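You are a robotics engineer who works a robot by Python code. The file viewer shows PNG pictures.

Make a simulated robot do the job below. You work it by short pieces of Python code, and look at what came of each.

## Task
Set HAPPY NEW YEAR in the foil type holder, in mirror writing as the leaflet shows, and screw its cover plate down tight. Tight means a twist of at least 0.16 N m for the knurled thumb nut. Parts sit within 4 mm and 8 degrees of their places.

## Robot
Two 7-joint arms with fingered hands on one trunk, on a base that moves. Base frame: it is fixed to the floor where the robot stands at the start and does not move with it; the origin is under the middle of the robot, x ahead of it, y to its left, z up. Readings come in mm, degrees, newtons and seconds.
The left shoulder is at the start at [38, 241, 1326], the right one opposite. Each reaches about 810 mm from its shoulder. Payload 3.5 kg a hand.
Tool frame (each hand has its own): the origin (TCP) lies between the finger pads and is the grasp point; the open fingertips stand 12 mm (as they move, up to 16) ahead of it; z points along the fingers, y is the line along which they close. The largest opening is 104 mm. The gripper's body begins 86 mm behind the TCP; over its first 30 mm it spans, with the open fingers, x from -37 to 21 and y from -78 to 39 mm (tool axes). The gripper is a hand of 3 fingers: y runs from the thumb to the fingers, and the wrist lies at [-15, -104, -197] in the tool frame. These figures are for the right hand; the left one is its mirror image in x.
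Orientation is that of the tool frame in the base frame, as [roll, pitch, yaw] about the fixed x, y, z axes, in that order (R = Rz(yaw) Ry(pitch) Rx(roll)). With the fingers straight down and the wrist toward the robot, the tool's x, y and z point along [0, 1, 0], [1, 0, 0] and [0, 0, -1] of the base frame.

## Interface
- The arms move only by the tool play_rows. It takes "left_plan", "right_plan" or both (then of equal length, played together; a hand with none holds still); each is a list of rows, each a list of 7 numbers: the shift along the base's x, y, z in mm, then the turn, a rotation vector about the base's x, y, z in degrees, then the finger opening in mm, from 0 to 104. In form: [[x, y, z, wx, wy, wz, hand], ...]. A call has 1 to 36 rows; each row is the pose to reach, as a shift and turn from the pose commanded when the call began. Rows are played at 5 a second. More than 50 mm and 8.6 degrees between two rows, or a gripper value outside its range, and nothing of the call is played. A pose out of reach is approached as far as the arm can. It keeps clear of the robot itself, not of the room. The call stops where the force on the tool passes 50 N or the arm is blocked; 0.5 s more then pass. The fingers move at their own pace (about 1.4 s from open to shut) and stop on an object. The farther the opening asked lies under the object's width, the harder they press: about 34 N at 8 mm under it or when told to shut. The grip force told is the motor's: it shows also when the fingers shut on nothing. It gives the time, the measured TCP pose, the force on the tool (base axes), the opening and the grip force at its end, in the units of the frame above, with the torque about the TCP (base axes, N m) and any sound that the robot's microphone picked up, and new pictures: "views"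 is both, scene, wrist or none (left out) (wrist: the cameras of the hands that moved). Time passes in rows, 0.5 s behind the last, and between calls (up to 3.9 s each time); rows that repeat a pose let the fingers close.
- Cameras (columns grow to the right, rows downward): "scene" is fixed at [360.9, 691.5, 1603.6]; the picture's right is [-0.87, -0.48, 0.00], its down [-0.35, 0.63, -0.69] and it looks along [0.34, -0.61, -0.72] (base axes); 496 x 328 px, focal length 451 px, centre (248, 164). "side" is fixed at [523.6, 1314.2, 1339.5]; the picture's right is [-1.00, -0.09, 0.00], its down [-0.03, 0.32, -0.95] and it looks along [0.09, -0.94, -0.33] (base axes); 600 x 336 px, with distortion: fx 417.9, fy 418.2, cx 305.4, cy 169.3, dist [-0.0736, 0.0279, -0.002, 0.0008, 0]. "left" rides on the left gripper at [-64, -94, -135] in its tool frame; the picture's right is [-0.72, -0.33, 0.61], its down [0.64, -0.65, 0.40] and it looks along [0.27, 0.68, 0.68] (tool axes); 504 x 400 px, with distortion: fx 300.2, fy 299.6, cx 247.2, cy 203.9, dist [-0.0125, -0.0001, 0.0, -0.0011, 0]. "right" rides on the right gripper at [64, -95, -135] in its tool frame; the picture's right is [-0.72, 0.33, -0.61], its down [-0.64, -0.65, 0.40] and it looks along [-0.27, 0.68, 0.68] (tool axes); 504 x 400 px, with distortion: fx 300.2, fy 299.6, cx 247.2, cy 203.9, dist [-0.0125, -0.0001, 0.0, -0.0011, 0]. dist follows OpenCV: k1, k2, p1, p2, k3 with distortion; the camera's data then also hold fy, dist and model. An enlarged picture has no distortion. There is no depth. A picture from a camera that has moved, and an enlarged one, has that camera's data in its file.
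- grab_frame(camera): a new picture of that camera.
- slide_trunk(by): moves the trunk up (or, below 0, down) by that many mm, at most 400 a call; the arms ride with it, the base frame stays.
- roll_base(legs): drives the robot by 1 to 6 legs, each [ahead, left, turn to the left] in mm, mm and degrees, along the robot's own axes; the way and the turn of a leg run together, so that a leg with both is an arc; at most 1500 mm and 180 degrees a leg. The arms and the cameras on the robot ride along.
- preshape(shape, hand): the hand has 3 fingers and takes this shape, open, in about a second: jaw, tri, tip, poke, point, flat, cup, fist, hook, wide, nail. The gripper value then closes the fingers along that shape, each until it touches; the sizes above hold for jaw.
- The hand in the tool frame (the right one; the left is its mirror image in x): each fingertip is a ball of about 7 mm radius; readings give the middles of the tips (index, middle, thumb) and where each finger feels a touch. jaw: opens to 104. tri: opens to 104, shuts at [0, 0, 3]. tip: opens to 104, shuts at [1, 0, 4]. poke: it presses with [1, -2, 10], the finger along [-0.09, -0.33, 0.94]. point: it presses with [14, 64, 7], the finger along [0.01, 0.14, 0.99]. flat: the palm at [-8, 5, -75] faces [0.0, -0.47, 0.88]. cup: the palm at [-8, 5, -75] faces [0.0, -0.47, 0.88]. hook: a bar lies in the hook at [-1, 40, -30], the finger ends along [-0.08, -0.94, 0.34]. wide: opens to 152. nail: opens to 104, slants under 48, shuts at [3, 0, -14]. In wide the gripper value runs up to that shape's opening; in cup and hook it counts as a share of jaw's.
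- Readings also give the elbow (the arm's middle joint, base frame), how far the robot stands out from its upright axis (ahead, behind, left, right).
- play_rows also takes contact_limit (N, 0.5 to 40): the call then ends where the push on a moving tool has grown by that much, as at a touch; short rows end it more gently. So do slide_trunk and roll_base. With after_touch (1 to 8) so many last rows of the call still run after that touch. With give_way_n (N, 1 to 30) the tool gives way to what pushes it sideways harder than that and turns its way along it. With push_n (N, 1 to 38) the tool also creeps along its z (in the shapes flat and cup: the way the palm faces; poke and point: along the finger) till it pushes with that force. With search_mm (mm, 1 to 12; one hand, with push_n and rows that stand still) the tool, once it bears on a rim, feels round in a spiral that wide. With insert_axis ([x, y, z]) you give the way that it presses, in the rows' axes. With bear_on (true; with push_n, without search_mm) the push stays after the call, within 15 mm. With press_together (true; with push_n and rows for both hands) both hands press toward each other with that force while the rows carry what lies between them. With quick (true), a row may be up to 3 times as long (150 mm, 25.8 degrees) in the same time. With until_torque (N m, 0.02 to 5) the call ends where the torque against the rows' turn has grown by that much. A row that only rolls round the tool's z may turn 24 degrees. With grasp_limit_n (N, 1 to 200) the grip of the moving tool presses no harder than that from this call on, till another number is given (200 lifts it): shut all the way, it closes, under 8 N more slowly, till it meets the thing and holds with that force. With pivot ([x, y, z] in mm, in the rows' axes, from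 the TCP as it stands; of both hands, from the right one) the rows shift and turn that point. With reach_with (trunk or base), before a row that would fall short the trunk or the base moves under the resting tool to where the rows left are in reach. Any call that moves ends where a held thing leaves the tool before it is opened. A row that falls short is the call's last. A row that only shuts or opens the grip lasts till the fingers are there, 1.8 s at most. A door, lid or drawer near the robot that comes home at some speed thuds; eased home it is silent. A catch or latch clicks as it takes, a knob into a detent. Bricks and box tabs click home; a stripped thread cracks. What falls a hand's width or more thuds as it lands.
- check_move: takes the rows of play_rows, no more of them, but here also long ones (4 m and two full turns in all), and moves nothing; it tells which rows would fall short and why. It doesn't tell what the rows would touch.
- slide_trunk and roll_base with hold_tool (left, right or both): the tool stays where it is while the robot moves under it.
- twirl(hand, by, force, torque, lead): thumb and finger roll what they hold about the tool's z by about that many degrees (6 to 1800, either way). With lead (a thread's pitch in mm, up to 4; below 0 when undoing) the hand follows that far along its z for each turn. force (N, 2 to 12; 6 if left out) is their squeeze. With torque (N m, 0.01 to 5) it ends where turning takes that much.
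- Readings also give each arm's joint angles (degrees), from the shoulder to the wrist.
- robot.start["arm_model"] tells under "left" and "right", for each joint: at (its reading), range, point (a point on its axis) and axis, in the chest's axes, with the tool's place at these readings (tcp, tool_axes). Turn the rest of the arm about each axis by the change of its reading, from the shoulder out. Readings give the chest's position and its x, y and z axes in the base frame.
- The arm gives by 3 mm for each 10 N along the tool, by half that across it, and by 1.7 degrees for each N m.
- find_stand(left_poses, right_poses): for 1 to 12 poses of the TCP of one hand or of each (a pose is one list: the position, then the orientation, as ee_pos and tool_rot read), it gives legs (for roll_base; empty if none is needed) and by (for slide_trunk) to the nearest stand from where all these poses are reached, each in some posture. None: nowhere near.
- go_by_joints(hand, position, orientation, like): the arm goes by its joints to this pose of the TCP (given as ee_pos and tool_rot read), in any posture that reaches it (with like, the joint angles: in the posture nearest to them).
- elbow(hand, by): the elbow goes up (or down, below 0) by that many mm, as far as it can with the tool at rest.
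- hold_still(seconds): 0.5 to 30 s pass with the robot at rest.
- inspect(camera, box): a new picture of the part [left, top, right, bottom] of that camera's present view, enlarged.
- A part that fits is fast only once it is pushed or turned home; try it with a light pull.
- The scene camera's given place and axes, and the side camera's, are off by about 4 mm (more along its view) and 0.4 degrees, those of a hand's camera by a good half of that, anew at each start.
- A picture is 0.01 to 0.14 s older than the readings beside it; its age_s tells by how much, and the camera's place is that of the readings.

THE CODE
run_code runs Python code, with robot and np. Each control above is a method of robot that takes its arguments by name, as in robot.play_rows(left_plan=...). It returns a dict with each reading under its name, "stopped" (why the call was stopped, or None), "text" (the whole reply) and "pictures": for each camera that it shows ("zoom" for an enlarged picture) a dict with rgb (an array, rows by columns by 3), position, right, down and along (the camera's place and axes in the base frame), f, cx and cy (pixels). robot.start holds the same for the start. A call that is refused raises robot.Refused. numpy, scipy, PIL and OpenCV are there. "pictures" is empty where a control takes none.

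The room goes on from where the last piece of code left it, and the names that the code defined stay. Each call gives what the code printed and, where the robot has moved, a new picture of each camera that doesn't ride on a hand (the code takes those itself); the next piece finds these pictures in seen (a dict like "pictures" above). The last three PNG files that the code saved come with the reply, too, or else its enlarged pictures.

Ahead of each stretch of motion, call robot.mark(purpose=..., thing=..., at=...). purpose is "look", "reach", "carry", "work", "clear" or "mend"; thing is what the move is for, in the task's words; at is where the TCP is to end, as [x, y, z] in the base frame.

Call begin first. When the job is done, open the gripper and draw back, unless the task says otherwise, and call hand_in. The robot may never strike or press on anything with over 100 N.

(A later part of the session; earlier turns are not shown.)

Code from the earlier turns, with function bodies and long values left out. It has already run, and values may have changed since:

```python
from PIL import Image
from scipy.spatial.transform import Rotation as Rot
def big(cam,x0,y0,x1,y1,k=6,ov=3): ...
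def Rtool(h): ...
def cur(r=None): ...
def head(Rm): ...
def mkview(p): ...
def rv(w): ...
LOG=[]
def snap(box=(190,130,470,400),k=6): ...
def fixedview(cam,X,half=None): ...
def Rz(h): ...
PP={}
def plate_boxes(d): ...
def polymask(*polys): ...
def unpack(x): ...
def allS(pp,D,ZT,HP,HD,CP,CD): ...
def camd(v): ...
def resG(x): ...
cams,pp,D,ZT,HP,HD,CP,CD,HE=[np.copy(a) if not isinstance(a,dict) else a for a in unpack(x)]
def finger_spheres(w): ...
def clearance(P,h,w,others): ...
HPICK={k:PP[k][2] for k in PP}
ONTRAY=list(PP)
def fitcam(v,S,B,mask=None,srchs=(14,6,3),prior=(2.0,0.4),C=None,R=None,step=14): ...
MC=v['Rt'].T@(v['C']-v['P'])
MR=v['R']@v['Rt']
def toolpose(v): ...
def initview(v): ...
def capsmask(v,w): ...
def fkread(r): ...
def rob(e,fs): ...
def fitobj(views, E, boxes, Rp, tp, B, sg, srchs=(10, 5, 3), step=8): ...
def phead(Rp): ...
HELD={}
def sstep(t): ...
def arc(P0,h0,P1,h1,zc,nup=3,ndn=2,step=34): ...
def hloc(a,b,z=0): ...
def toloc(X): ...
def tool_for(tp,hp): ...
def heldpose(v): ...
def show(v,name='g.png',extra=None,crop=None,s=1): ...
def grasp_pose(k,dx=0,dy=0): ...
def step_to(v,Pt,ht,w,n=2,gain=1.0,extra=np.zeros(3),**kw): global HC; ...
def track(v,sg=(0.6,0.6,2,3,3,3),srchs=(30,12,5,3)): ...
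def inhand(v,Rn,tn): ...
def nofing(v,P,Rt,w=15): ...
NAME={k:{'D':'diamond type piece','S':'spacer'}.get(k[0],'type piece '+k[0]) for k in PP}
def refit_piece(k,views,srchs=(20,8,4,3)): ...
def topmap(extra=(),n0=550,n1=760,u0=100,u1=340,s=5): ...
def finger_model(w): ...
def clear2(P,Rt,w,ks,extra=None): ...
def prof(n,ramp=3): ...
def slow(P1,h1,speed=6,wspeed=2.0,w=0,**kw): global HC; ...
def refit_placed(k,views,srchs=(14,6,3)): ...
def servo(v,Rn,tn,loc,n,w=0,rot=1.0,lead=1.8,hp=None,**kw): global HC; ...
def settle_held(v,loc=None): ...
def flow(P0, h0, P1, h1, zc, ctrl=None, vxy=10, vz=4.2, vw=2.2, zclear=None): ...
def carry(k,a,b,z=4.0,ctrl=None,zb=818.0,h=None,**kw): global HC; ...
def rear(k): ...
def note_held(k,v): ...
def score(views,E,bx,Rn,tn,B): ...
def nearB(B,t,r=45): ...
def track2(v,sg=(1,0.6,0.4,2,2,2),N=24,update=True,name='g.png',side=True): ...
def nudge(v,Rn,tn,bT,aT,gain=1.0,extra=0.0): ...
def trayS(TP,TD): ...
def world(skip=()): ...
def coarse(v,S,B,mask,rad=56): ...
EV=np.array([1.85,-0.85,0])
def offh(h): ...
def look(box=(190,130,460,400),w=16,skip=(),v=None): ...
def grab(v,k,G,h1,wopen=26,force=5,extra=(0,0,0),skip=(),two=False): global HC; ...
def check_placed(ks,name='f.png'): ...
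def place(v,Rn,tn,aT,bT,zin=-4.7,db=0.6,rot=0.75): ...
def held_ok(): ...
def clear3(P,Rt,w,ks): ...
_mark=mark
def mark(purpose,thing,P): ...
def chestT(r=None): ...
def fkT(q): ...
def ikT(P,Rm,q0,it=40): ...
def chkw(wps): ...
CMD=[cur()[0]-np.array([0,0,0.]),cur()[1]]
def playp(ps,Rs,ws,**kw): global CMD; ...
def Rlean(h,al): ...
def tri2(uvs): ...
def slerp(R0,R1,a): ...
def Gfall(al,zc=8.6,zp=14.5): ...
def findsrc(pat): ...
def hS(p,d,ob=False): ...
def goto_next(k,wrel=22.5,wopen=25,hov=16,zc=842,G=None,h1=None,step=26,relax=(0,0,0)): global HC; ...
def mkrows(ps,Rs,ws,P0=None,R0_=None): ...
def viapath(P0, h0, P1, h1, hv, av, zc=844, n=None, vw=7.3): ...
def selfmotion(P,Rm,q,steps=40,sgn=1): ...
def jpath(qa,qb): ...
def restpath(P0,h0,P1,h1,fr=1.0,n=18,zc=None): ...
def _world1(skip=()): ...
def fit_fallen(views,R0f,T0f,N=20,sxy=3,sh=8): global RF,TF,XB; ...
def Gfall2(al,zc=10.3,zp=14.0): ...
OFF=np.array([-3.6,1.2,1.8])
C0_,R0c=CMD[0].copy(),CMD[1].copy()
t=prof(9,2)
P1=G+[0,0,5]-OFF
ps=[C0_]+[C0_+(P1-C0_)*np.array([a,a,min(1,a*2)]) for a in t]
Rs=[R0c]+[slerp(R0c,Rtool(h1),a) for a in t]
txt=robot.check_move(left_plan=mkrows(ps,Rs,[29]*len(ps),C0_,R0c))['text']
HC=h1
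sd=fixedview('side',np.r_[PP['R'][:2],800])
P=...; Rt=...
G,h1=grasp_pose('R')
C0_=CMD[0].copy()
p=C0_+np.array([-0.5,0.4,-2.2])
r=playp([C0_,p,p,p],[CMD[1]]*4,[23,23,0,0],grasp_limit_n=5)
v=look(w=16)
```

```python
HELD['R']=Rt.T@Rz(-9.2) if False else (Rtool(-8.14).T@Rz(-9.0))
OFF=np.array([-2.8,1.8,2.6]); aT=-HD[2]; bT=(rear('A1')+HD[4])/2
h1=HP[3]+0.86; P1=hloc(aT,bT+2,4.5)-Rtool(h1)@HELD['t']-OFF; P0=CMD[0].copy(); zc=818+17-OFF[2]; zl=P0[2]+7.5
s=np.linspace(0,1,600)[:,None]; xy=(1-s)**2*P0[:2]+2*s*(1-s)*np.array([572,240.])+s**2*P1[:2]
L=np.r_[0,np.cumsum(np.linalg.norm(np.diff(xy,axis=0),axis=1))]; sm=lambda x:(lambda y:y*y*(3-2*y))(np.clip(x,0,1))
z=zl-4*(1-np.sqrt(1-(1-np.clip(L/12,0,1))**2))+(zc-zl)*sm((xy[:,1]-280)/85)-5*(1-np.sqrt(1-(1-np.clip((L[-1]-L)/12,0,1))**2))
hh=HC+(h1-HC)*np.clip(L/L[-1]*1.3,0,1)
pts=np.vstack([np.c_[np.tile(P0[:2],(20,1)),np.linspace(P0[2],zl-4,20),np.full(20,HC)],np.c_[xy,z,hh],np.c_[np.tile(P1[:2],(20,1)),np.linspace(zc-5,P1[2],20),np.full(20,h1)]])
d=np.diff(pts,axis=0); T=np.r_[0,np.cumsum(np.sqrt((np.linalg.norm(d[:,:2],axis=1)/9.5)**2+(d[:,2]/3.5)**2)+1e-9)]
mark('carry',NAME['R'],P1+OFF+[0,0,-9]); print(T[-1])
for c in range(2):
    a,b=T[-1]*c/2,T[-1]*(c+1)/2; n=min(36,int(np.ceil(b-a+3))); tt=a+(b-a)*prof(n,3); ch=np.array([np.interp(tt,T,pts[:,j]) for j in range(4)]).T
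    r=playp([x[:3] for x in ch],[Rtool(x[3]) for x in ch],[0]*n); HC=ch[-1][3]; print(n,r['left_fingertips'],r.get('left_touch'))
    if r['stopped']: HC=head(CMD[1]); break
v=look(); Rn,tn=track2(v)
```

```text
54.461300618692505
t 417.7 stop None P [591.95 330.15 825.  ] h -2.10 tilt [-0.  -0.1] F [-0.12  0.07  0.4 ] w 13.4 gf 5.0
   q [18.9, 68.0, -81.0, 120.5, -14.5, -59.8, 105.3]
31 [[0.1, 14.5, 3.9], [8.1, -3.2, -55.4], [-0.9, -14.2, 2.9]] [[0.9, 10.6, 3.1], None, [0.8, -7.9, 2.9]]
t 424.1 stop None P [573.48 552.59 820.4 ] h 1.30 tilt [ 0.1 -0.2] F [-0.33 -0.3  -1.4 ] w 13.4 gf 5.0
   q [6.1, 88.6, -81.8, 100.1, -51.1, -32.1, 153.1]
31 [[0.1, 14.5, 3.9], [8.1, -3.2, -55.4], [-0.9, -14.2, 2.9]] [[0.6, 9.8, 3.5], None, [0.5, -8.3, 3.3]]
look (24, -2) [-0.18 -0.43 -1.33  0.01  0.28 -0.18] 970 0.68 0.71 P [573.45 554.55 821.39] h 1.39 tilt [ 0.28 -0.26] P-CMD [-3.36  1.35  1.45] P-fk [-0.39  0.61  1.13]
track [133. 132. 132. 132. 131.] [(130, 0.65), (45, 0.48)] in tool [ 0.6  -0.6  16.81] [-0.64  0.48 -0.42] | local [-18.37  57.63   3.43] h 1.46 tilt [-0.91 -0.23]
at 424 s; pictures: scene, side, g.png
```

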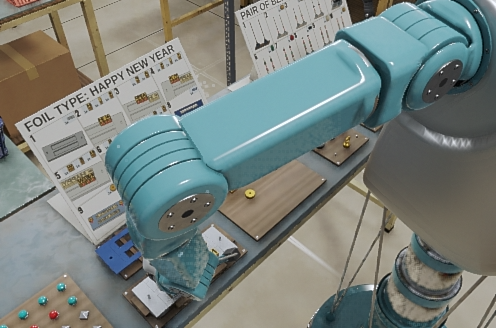

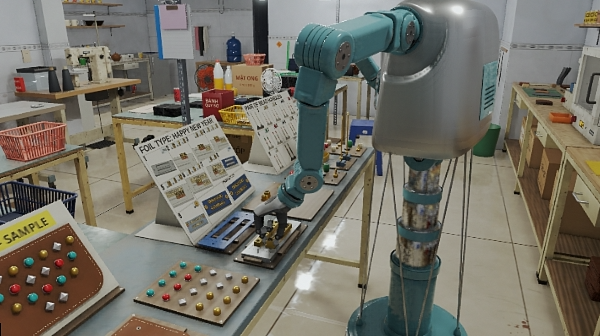

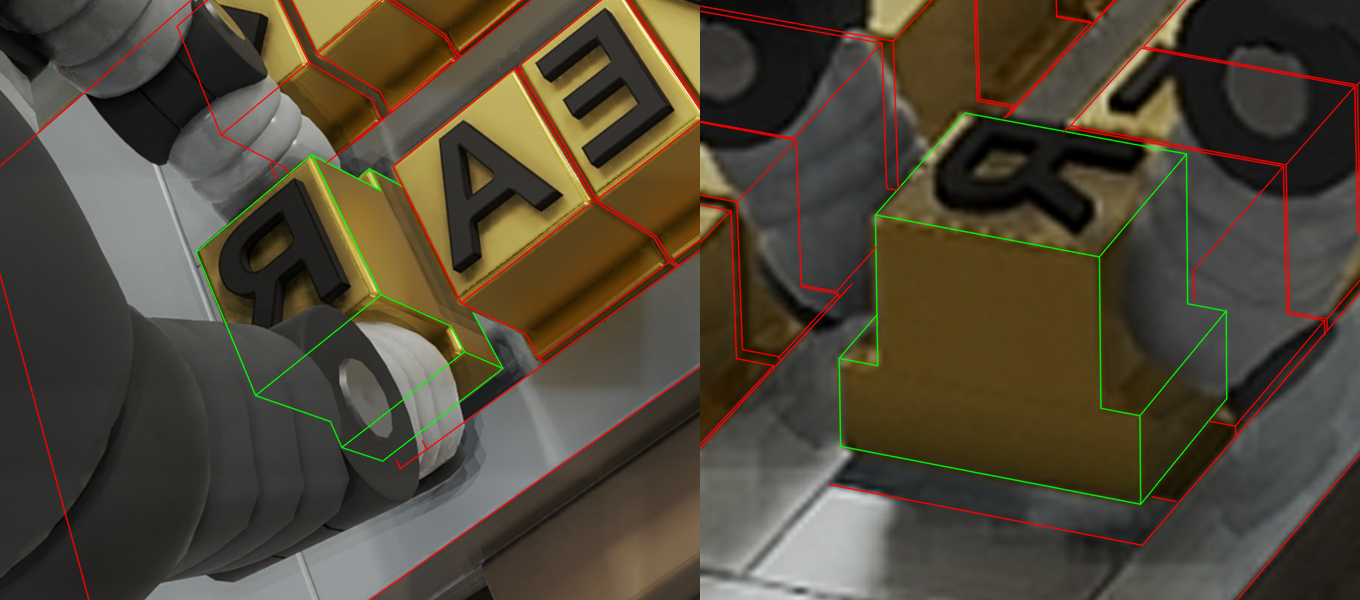

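```python
v,Rn,tn=place(v,Rn,tn,aT,55.7,zin=-3.8,db=0.1)
```

```text
servo dP [ 0.61 -1.79 -1.94] drot [-0.17  0.68 -1.09]
t 425.0 stop None P [574.92 553.4  819.  ] h 0.30 tilt [-0.6 -0.1] F [-0.47 -0.54 -0.5 ] w 13.4 gf 5.0
   q [6.4, 88.4, -81.5, 99.6, -51.1, -30.5, 152.3]
look (2, -10) [-0.15 -1.37 -1.67 -0.21  0.37 -0.34] 955 0.73 0.69 P [573.31 553.05 818.18] h 0.46 tilt [-0.32 -0.2 ] P-CMD [-4.1   1.63  0.18] P-fk [-1.08  0.46 -0.15]
track [128. 124. 123. 122. 121.] [(119, 0.75), (45, 0.36)] in tool [ 0.69 -0.66 16.86] [-0.21  0.5  -0.64] | local [-18.75  56.24   0.19] h 0.75 tilt [ 0.11 -0.3 ]
servo dP [1.18 0.01 0.51] drot [-0. -0. -0.]
t 425.9 stop None P [575.57 552.54 819.2 ] h 0.30 tilt [-0.6 -0.1] F [ 0.32 -0.02  0.2 ] w 13.4 gf 4.8
   q [6.5, 88.5, -81.3, 99.6, -50.9, -30.3, 152.0]
look (8, -4) [ 0.15 -1.15 -1.79 -0.2   0.26 -0.25] 975 0.70 0.70 P [575.33 552.84 819.03] h 0.36 tilt [-0.43 -0.22] P-CMD [-3.26  1.42  0.52] P-fk [-0.99 -0.05 -0.27]
track [133. 132. 130. 124. 121.] [(118, 0.47), (45, 0.45)] in tool [ 0.57 -0.77 16.65] [-0.59  0.54  0.13] | local [-16.86  55.9    1.25] h -0.13 tilt [-0.16 -0.33]
servo dP [-1.51 -0.01 -0.3 ] drot [-0.  0.  0.]
t 426.5 stop None P [574.52 554.12 819.4 ] h 0.30 tilt [-0.6 -0.1] F [ 0.96 -0.47 -1.  ] w 13.4 gf 4.9
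   q [6.4, 88.5, -81.4, 99.7, -51.1, -30.5, 152.2]
look (4, 0) [-0.19 -1.18 -1.3  -0.23  0.29 -0.25] 967 0.70 0.69 P [574.08 552.96 819.54] h 0.37 tilt [-0.4  -0.18] P-CMD [-3.01  1.54  1.33] P-fk [-1.11  0.48  0.4 ]
track [129. 123. 122. 121. 119.] [(117, 0.45), (45, 0.44)] in tool [ 0.25 -0.82 16.59] [-0.51 -1.3   1.68] | local [-18.15  55.72   1.83] h -1.65 tilt [-0.1   1.49]
servo dP [ 0.19 -0.02 -5.63] drot [0. 0. 0.]
t 427.8 stop None P [574.91 551.53 812.8 ] h 0.30 tilt [-0.6 -0.2] F [ 0.11  0.34 -0.8 ] w 13.4 gf 5.3
   q [6.4, 87.3, -81.3, 98.5, -51.1, -30.4, 152.1]
look (10, -2) [-0.41 -0.96 -1.01 -0.18  0.28 -0.25] 920 0.73 0.71 P [574.52 551.91 813.64] h 0.37 tilt [-0.41 -0.23] P-CMD [-2.75  0.52  1.06] P-fk [-1.48  0.23  0.72]
track [93. 85. 85. 85. 82.] [(89, 0.26), (29, 0.5)] in tool [ 2.05 -1.28 16.99] [ 3.55  3.19 -1.2 ] | local [-18.18  56.44  -4.48] h 1.30 tilt [ 4.   -2.89]
target -17.965372915565357 55.7
at 428 s; pictures: scene, side, g.png
```

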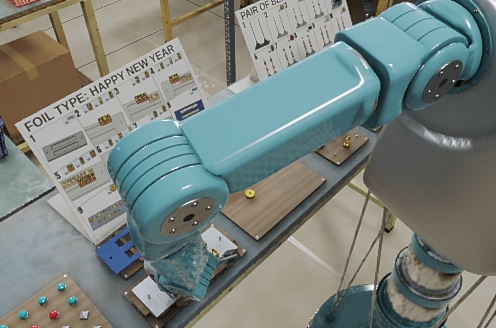

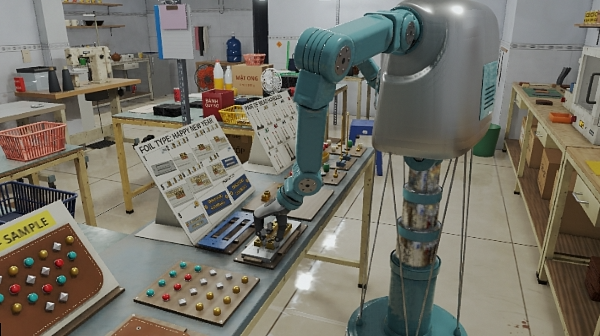

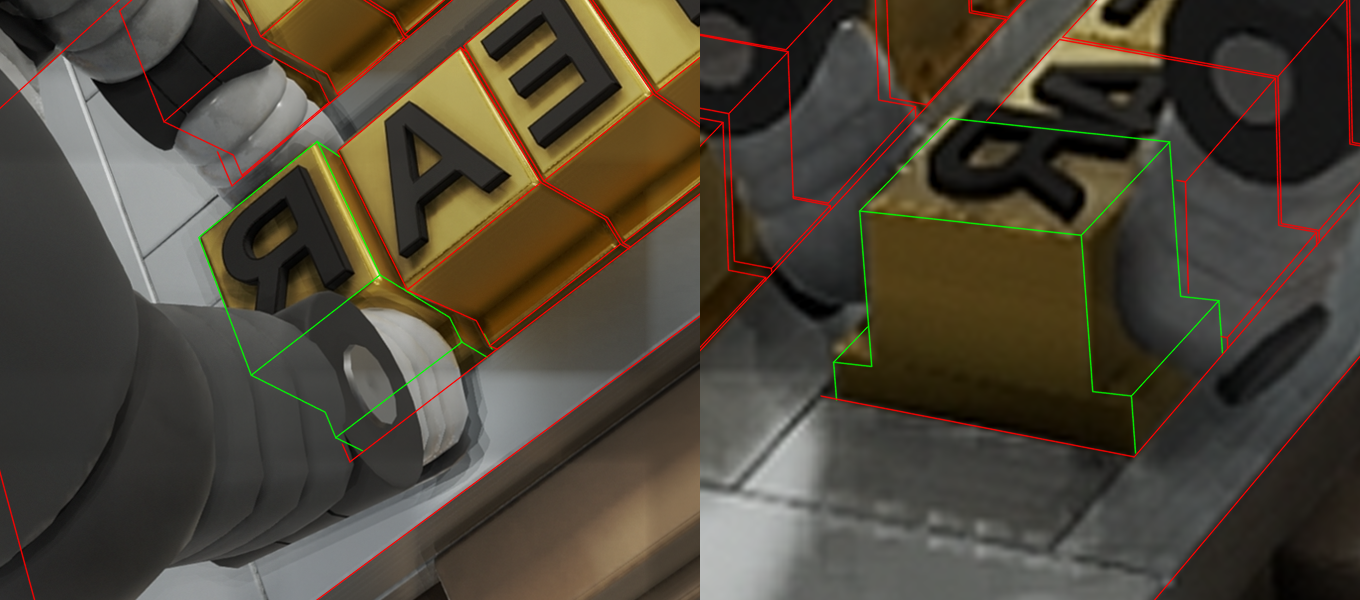

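```python
vf=snap((0,0,504,400)) if False else None
g=robot.grab_frame(camera='left'); Image.fromarray(g['pictures']['left']['rgb']).resize((1008,800)).save('f.png')
sd=fixedview('side',np.r_[735,520,800.],half=(50,28)); Image.fromarray(show(sd,None,s=3)).save('g.png')
```

```text
at 428 s; pictures: f.png, g.png
```

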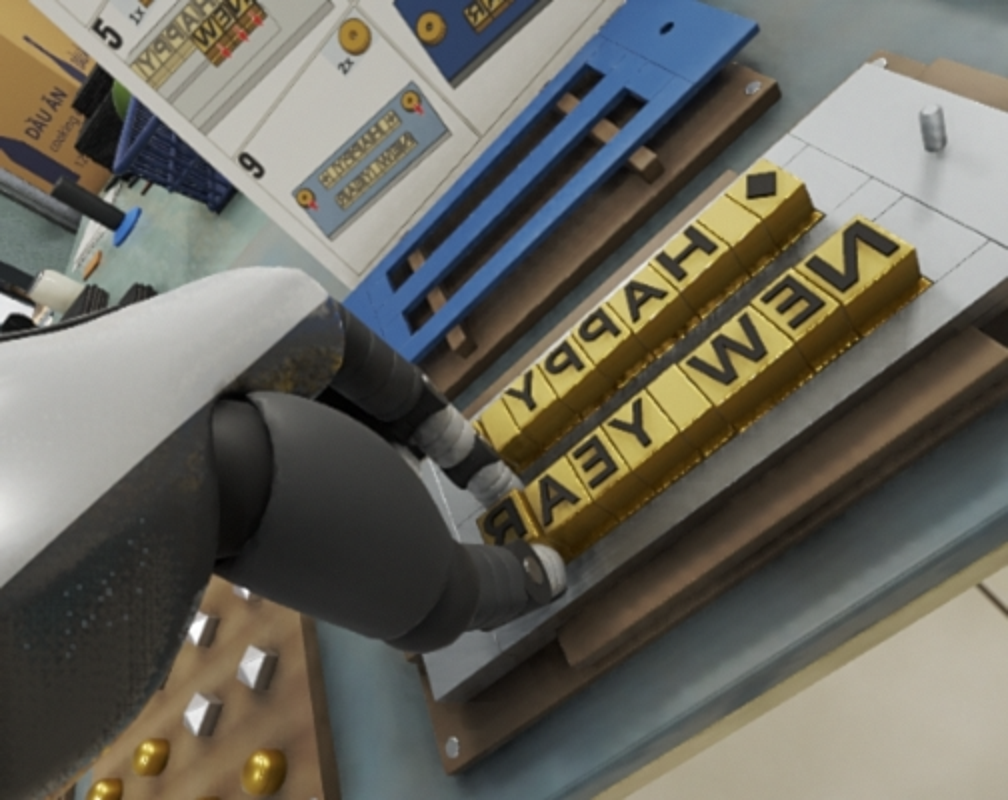

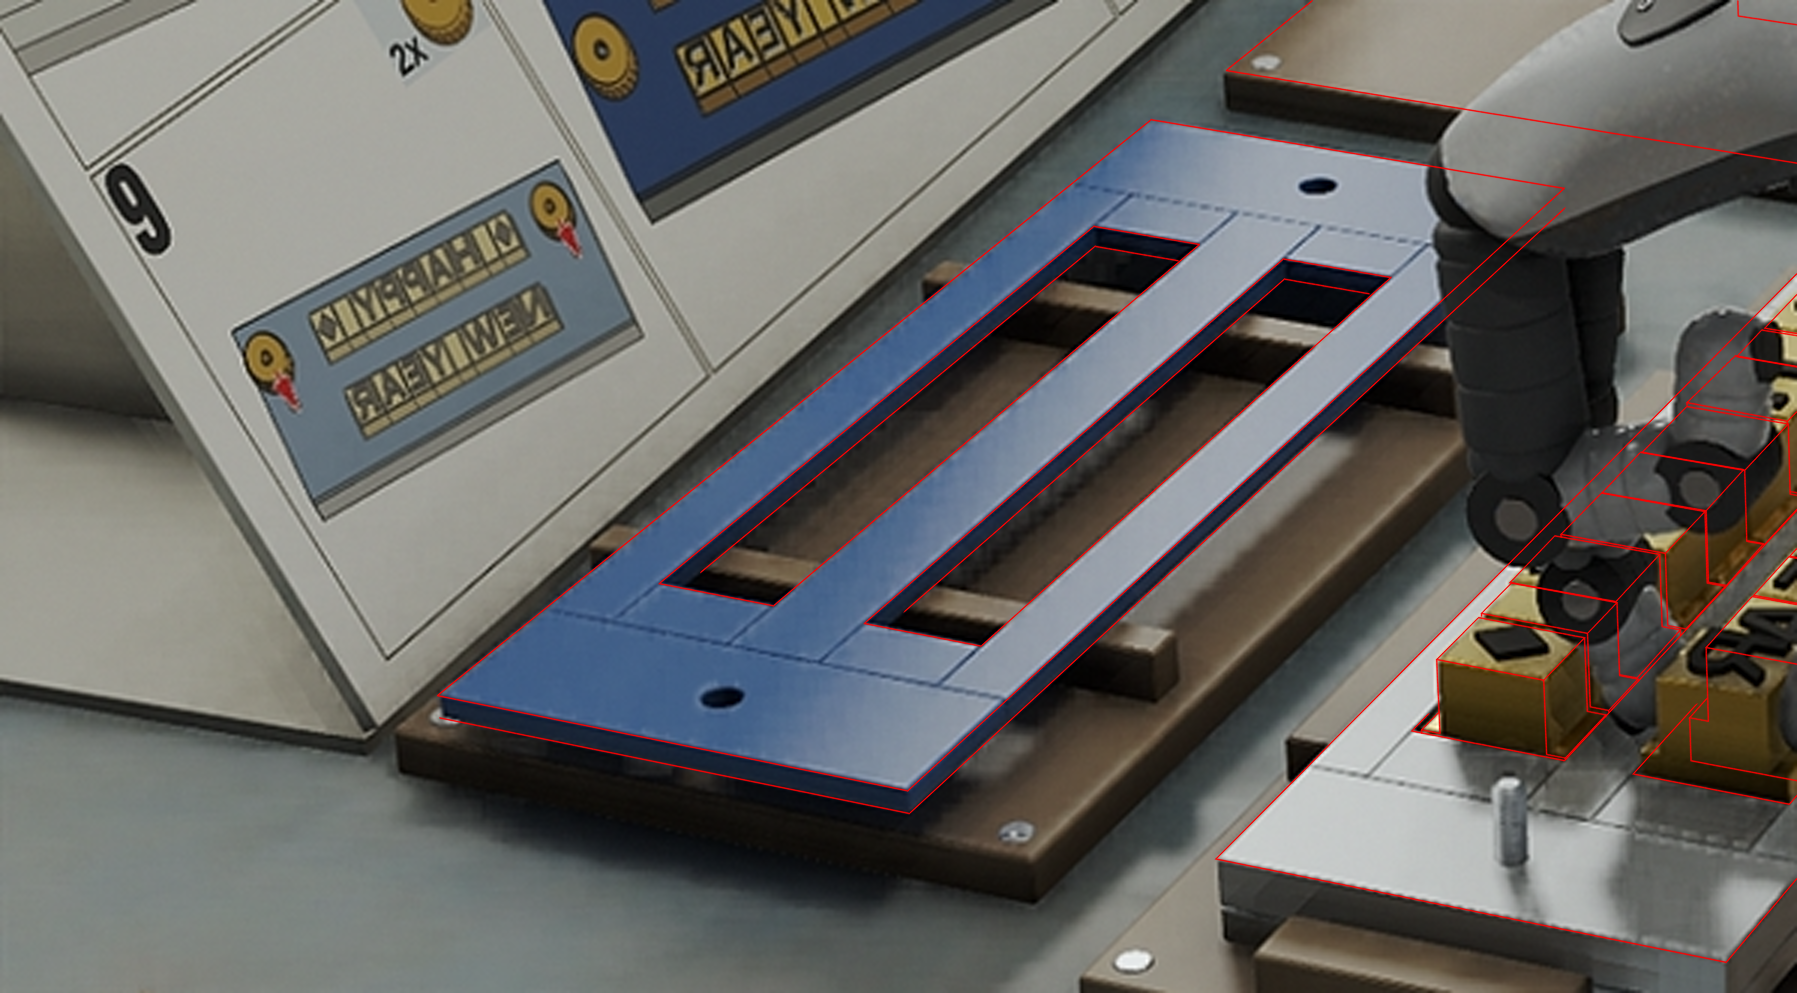

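```python
def ray(v,uv,s=1):
    d=v['R'].T@np.array([((uv[0]+0.5)/s-0.5-v['cx'])/v['f'],((uv[1]+0.5)/s-0.5-v['cy'])/v['f'],1]); return v['C'],d/np.linalg.norm(d)
def onpl(v,uv,ax,val,s=1):
    C,d=ray(v,uv,s); return C+d*(val-C[ax])/d[ax]
print('board corner',onpl(sd,(398,733),2,789.5,3),onpl(sd,(1033,858),2,789.5,3)); x=onpl(sd,(398,733),2,789.5,3); print(onpl(sd,(398,772),1,x[1],3))
c=onpl(sd,(372,752),2,781.3,3); print('leaflet foot',c,onpl(sd,(376,728),1,c[1],3),onpl(sd,(0,122),1,c[1],3))
print('bottom edge',onpl(sd,(700,405),2,785,3),onpl(sd,(1190,5),2,785,3))
big_=big('left',120,0,504,400,k=4); vb=mkview(big_); vb['C']=v['C']; vb['R']=v['R']
Image.fromarray(show(vb,None)).save('f.png'); print(vb['rgb'].shape)
sd2=fixedview('side',np.r_[560,540,795.],half=(40,25)); Image.fromarray(show(sd2,None,s=3)).save('g.png')
```

```text
board corner [774.12 599.08 789.5 ] [666.37 597.23 789.5 ]
[774.81 599.08 782.72]
leaflet foot [783.59 593.35 781.3 ] [782.42 593.35 785.65] [839.58 593.35 877.  ]
bottom edge [795.9  483.17 785.  ] [799.84 310.91 785.  ]
(1590, 1527, 3)
at 428 s; pictures: f.png, g.png
```

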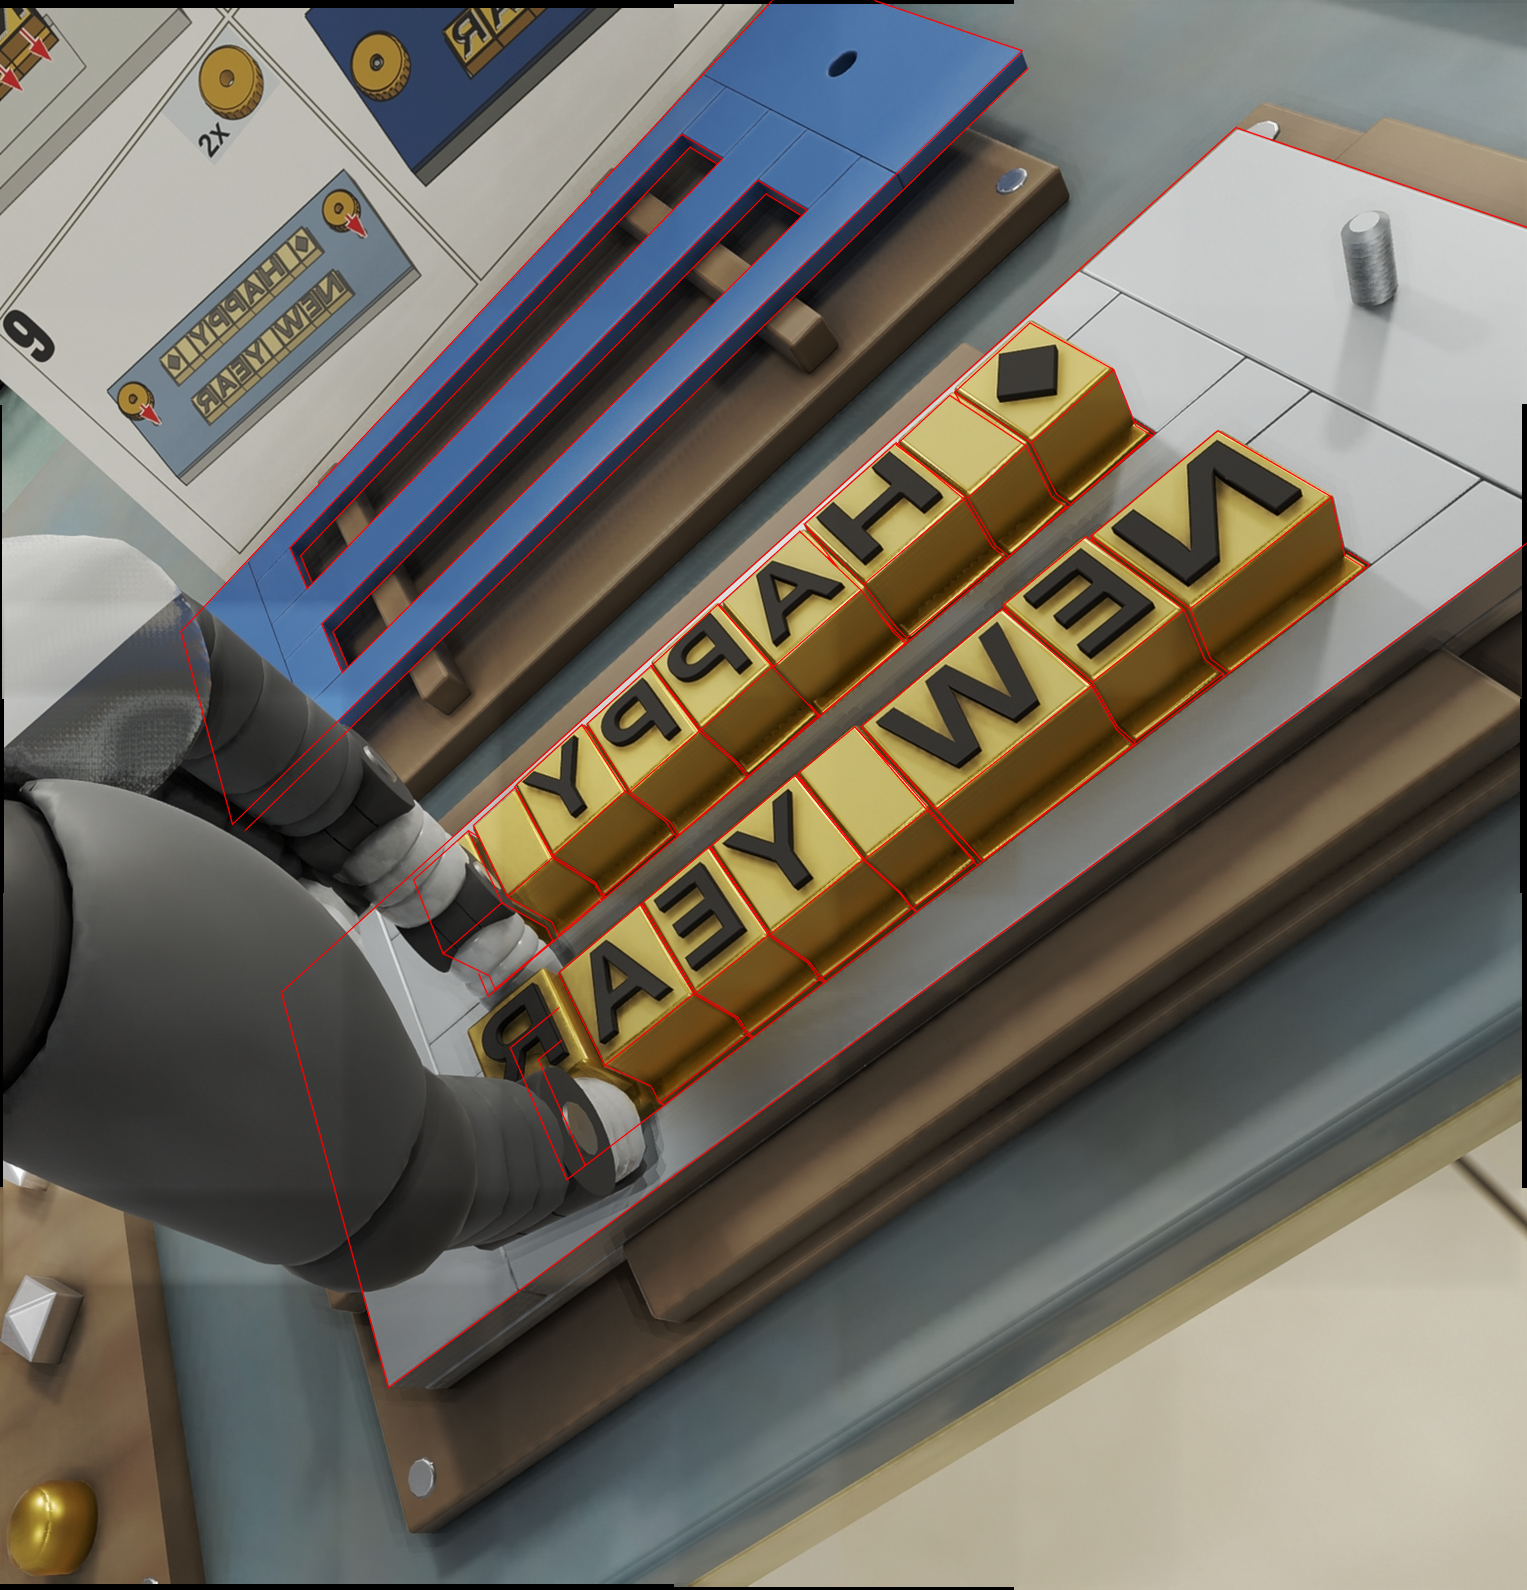

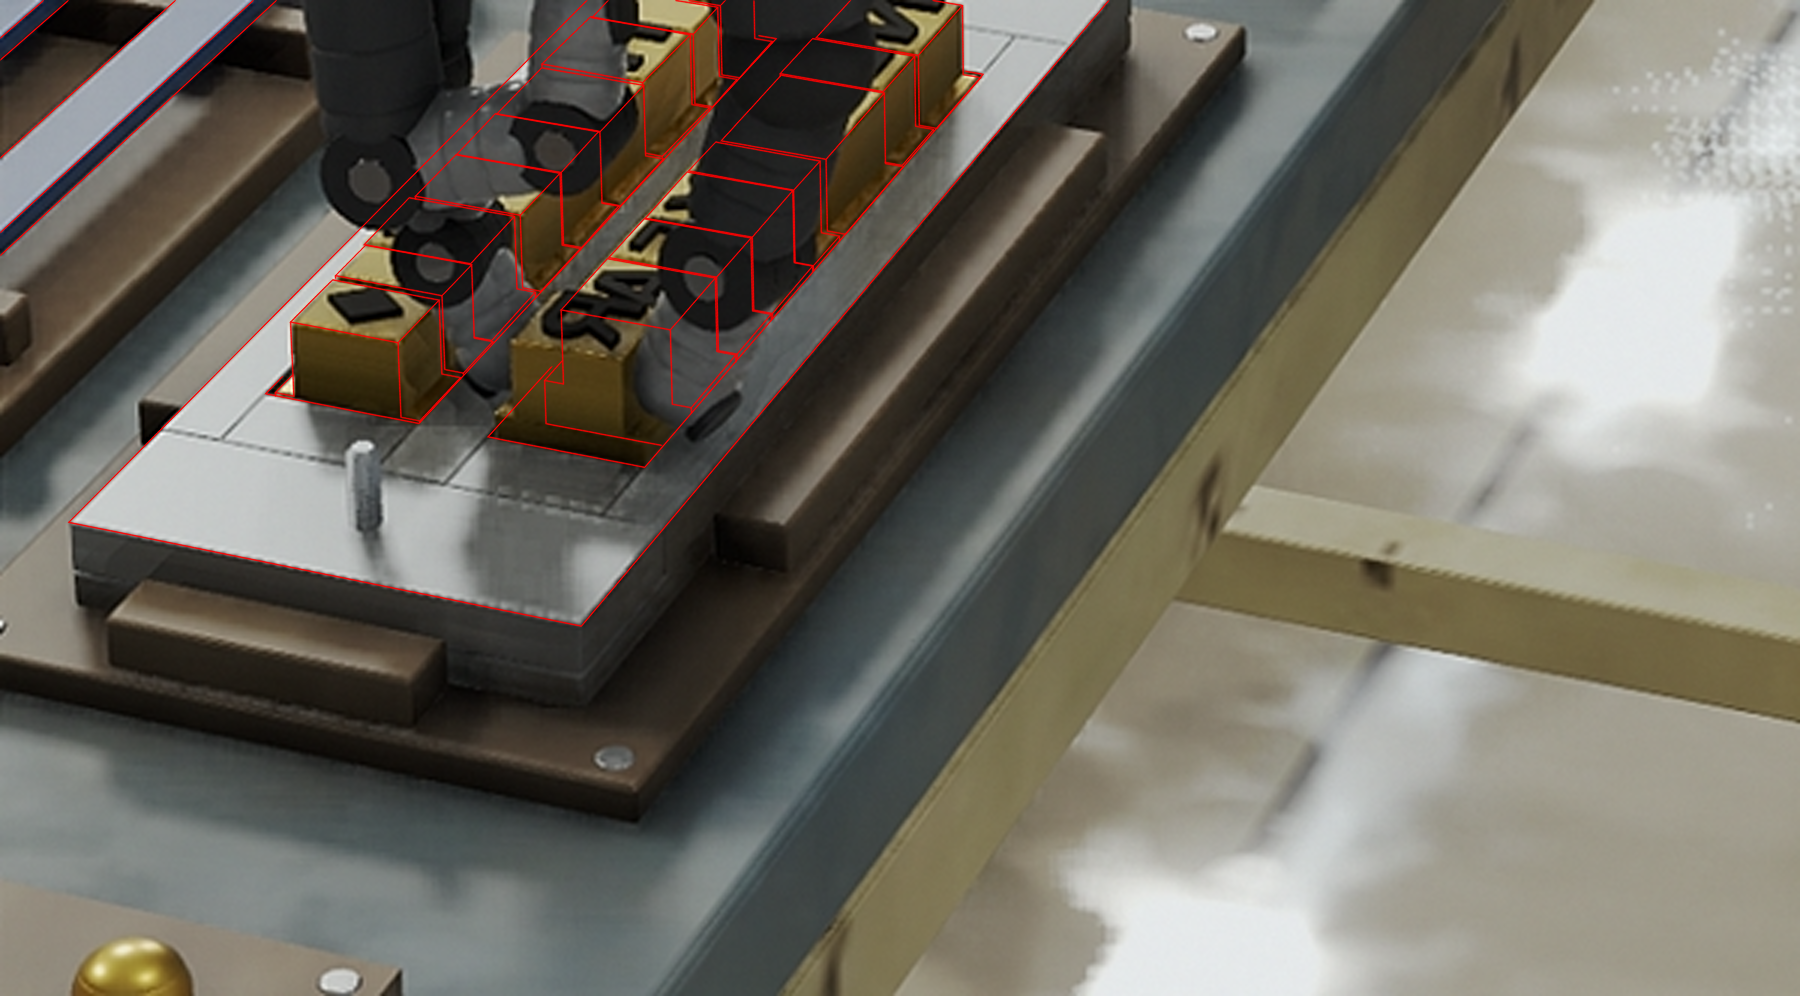

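```python
settle_held(v); Pc=CMD[0].copy(); P0=Pc+np.array([0,0.4,0]); Rc=CMD[1]; tilt=Rot.from_matrix(Rc@Rtool(HC).T).as_rotvec()
OFF=np.array([-3.0,1.3,1.5]); GC=np.array([CP[0]-0.3,CP[1]-1.2,803.0]); h1=CP[3]
ps,hs,s=arc(P0+[0,0,4],HC,GC+[-4,0,36]-OFF,h1,843,nup=3,ndn=1,step=24)
Rs=[Rot.from_rotvec(tilt*(1-a)).as_matrix()@Rtool(h) for a,h in zip(s,hs)]; ws=[21 if a<0.05 else 21+40*a for a in s]
ps=[P0+[0,0,4]]+ps; Rs=[Rc]+Rs; ws=[21]+ws
txt=robot.check_move(left_plan=mkrows(ps+[GC-OFF],Rs+Rs[-1:],ws+ws[-1:],Pc,Rc))['text']; assert 'every row' in txt, txt
mark('clear','placed type piece',P0+[0,0,12]); r=playp([P0],[Rc],[21])
mark('reach','cover plate',GC); r=playp(ps,Rs,ws); HC=h1
r=robot.preshape(shape='jaw',hand='left'); LAST=r; LOG.append(r); print(r['left_fingertips'],r['left_grip_width'],cur()[0],r['left_joint angles'])
check_placed(['R'])
vb=mkview(big('left',60,0,504,400,k=4)); Image.fromarray(show(vb,None)).save('g.png')
```

```text
t 428.8 stop None P [574.29 551.88 812.8 ] h 0.20 tilt [-0.6 -0.2] F [0.02 0.32 1.1 ] w 18.2 gf 0.1
   q [6.3, 87.3, -81.4, 98.4, -51.4, -30.5, 152.4]
t 431.7 stop None P [718.07 496.02 839.6 ] h 0.40 tilt [ 0.  -0.2] F [0.19 0.05 0.  ] w 60.3 gf 0.1
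   q [24.7, 79.0, -72.4, 92.7, 6.3, -22.1, 92.4]
[[-6.6, 58.8, 3.3], [10.5, 53.6, 4.6], [-0.2, -59.4, 1.5]] 94.6 [718.07 496.02 839.6 ] [24.6, 79.0, -72.4, 92.7, 6.1, -22.1, 92.5]
placed R d [ 0.28 -0.99  0.01  0.02 -0.    0.17] [(30, 0.29), (21, 0.75)] local [-17.7   55.45  -7.66] h 0.17 edges 47.40 63.50
at 444 s; pictures: scene, side, f.png, g.png
```

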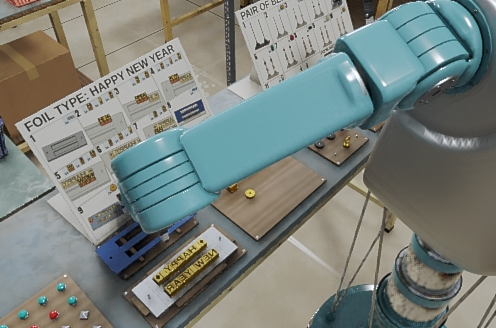

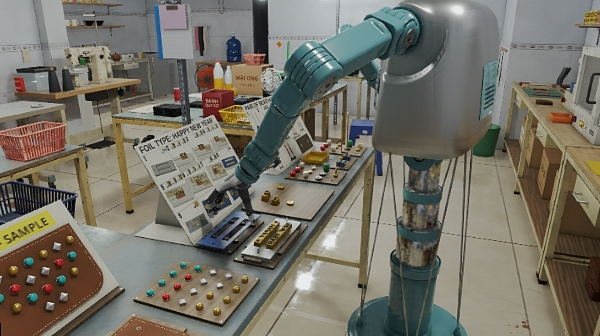

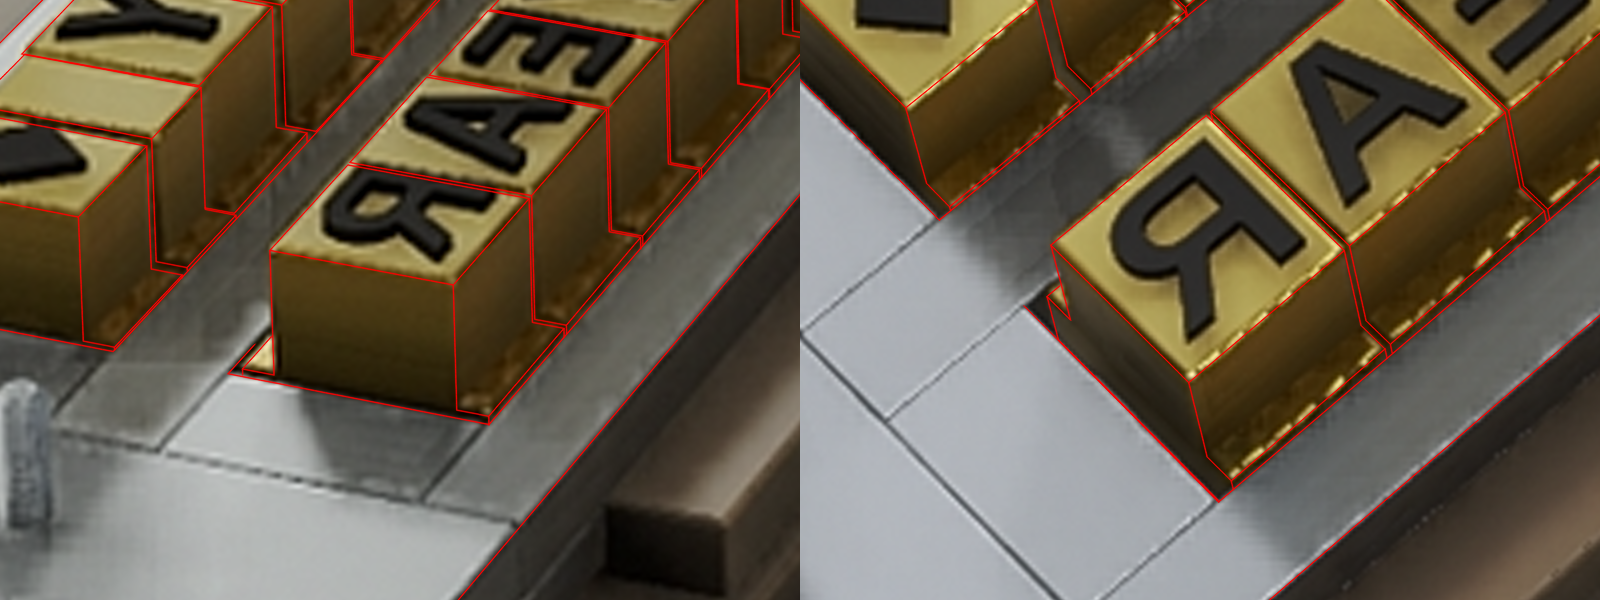

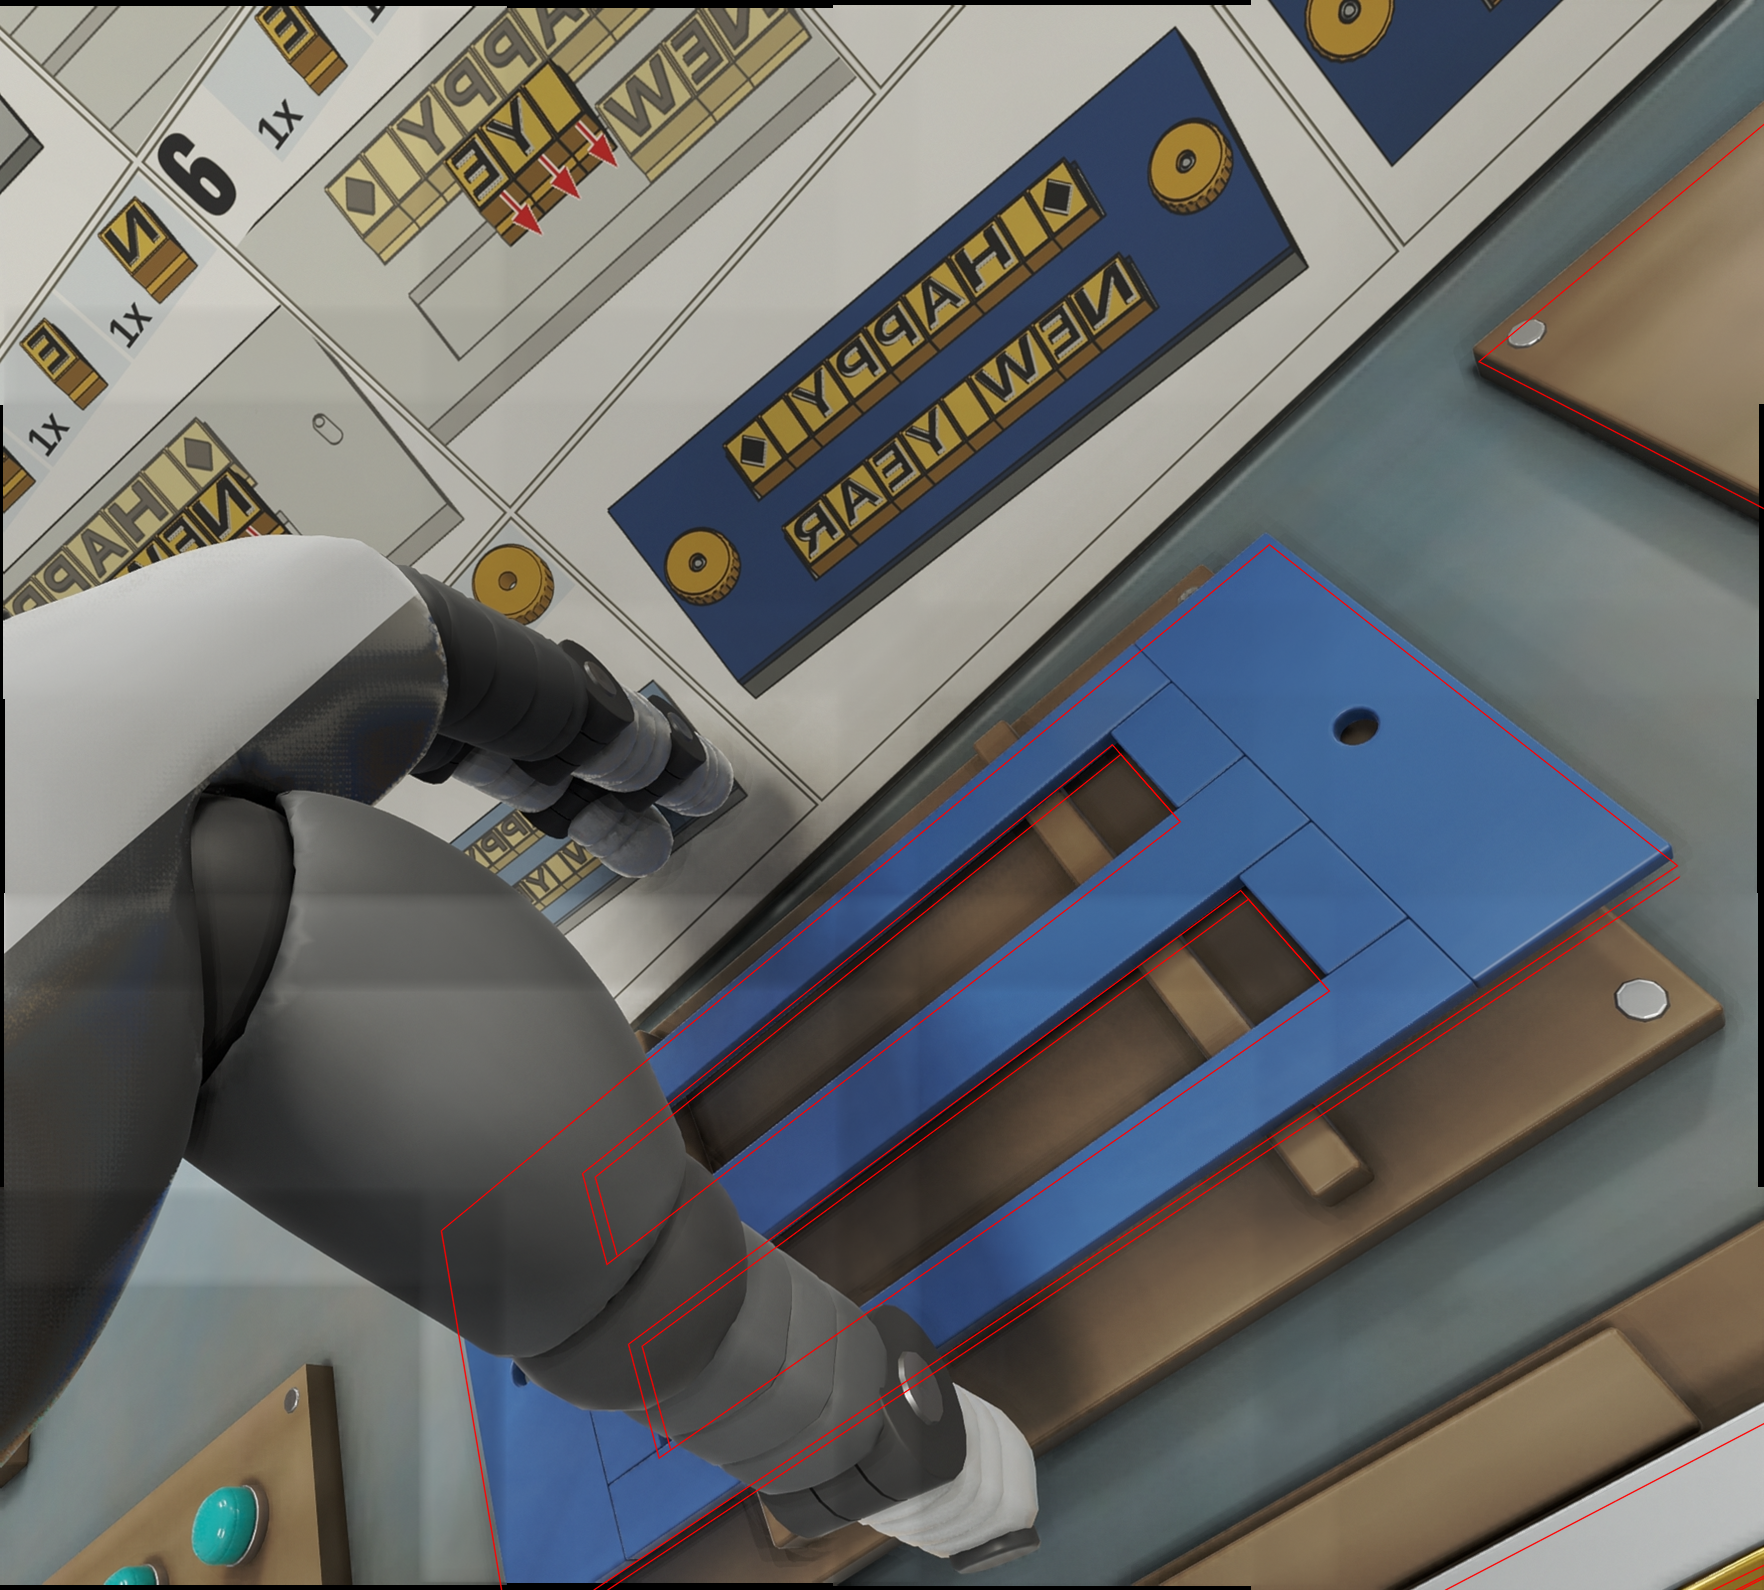

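```python
def jaw_spheres(tips):
    tips=np.array(tips); sp=[]
    for o,r_ in [((0,0,0),9.5),((0,-2,-12),11),((0,-4,-25),12),((0,-3,-40),14),((0,2,-55),18),((0,10,-70),22)]: sp.append((tips[2]+o,r_))
    for j in (0,1):
        for k in range(7): sp.append((tips[j]+[0,min(2*k,6),-10*k],9+0.4*k))
    return sp
def sphmask(v,P,Rt,sp,hand=False):
    def m(X,U):
        d=X-v['C']; L=np.linalg.norm(d,axis=1); d=d/L[:,None]; o=np.zeros(len(X),bool)
        for c,r_ in sp:
            cc=P+Rt@c-v['C']; t=np.minimum(d@cc,L); o|=np.linalg.norm(cc-d*t[:,None],axis=1)<r_
        if hand:
            loc=(X-v['C'])@v['R'].T; x,y=loc[:,0]/loc[:,2],loc[:,1]/loc[:,2]; o|=((x<-0.2)&(y>-0.25))|(np.abs(x)>0.8)|(np.abs(y)>0.62)
        return o
    return m
COV={}
def lookj(v=None,box=(200,60,504,400),k=5,spf=None):
    v=snap(box,k=k) if v is None else v; Pk=fkread(LAST); hh=head(CMD[1])
    v['C']=(Pk+cur()[0])/2+np.array([-1.1,0.2,0.9])+Rz(hh)@EV-EV+CMD[1]@MC; v['R']=MR@CMD[1].T@rv([0.25,0,0])
    S,B=world(); sp=(spf or jaw_spheres)(LAST['left_fingertips']); mk=lambda:sphmask(v,*toolpose(v),sp,True)
    def BB():
        if not COV: return B
        P,Rt=toolpose(v); return B+[(Rt@COV['R'],P+Rt@COV['t'],lo-1.0,hi+1.0) for lo,hi in plate_boxes(CD)]
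    sh=coarse(v,S,BB(),mk(),rad=36); st=fitcam(v,S,BB(),mask=mk(),srchs=(12,6,3),prior=(1.2,0.25)); P,Rt=toolpose(v); v['mk']=mk()
    print('look',sh,st[0],st[1],'%.2f %.2f'%st[2:],'P',P,'h %.2f'%head(Rt),'tilt',np.degrees(Rt[:2,2]),'P-CMD',P-CMD[0],'P-fk',P-Pk)
    return v
v=lookj(); show(v,'g.png'); print(plate_boxes(CD))
```

```text
look (4, -2) [-0.22  1.04 -0.38  0.34  0.11  0.08] 370 0.39 0.92 P [717.2  496.57 839.45] h 0.24 tilt [ 0.11 -0.59] P-CMD [-2.92  0.64  1.95] P-fk [-1.09 -0.09  0.58]
[(array([ -39.88, -107.76,   -3.73]), array([-28.02, 107.76,   0.  ])), (array([  28.02, -107.76,   -3.73]), array([ 39.88, 107.76,   0.  ])), (array([  -7.9 , -107.76,   -3.73]), array([  7.9 , 107.76,   0.  ])), (array([ -39.88, -107.76,   -3.73]), array([ 39.88, -66.68,   0.  ])), (array([-39.88,  66.68,  -3.73]), array([ 39.88, 107.76,   0.  ]))]
at 455 s; pictures: g.png
```

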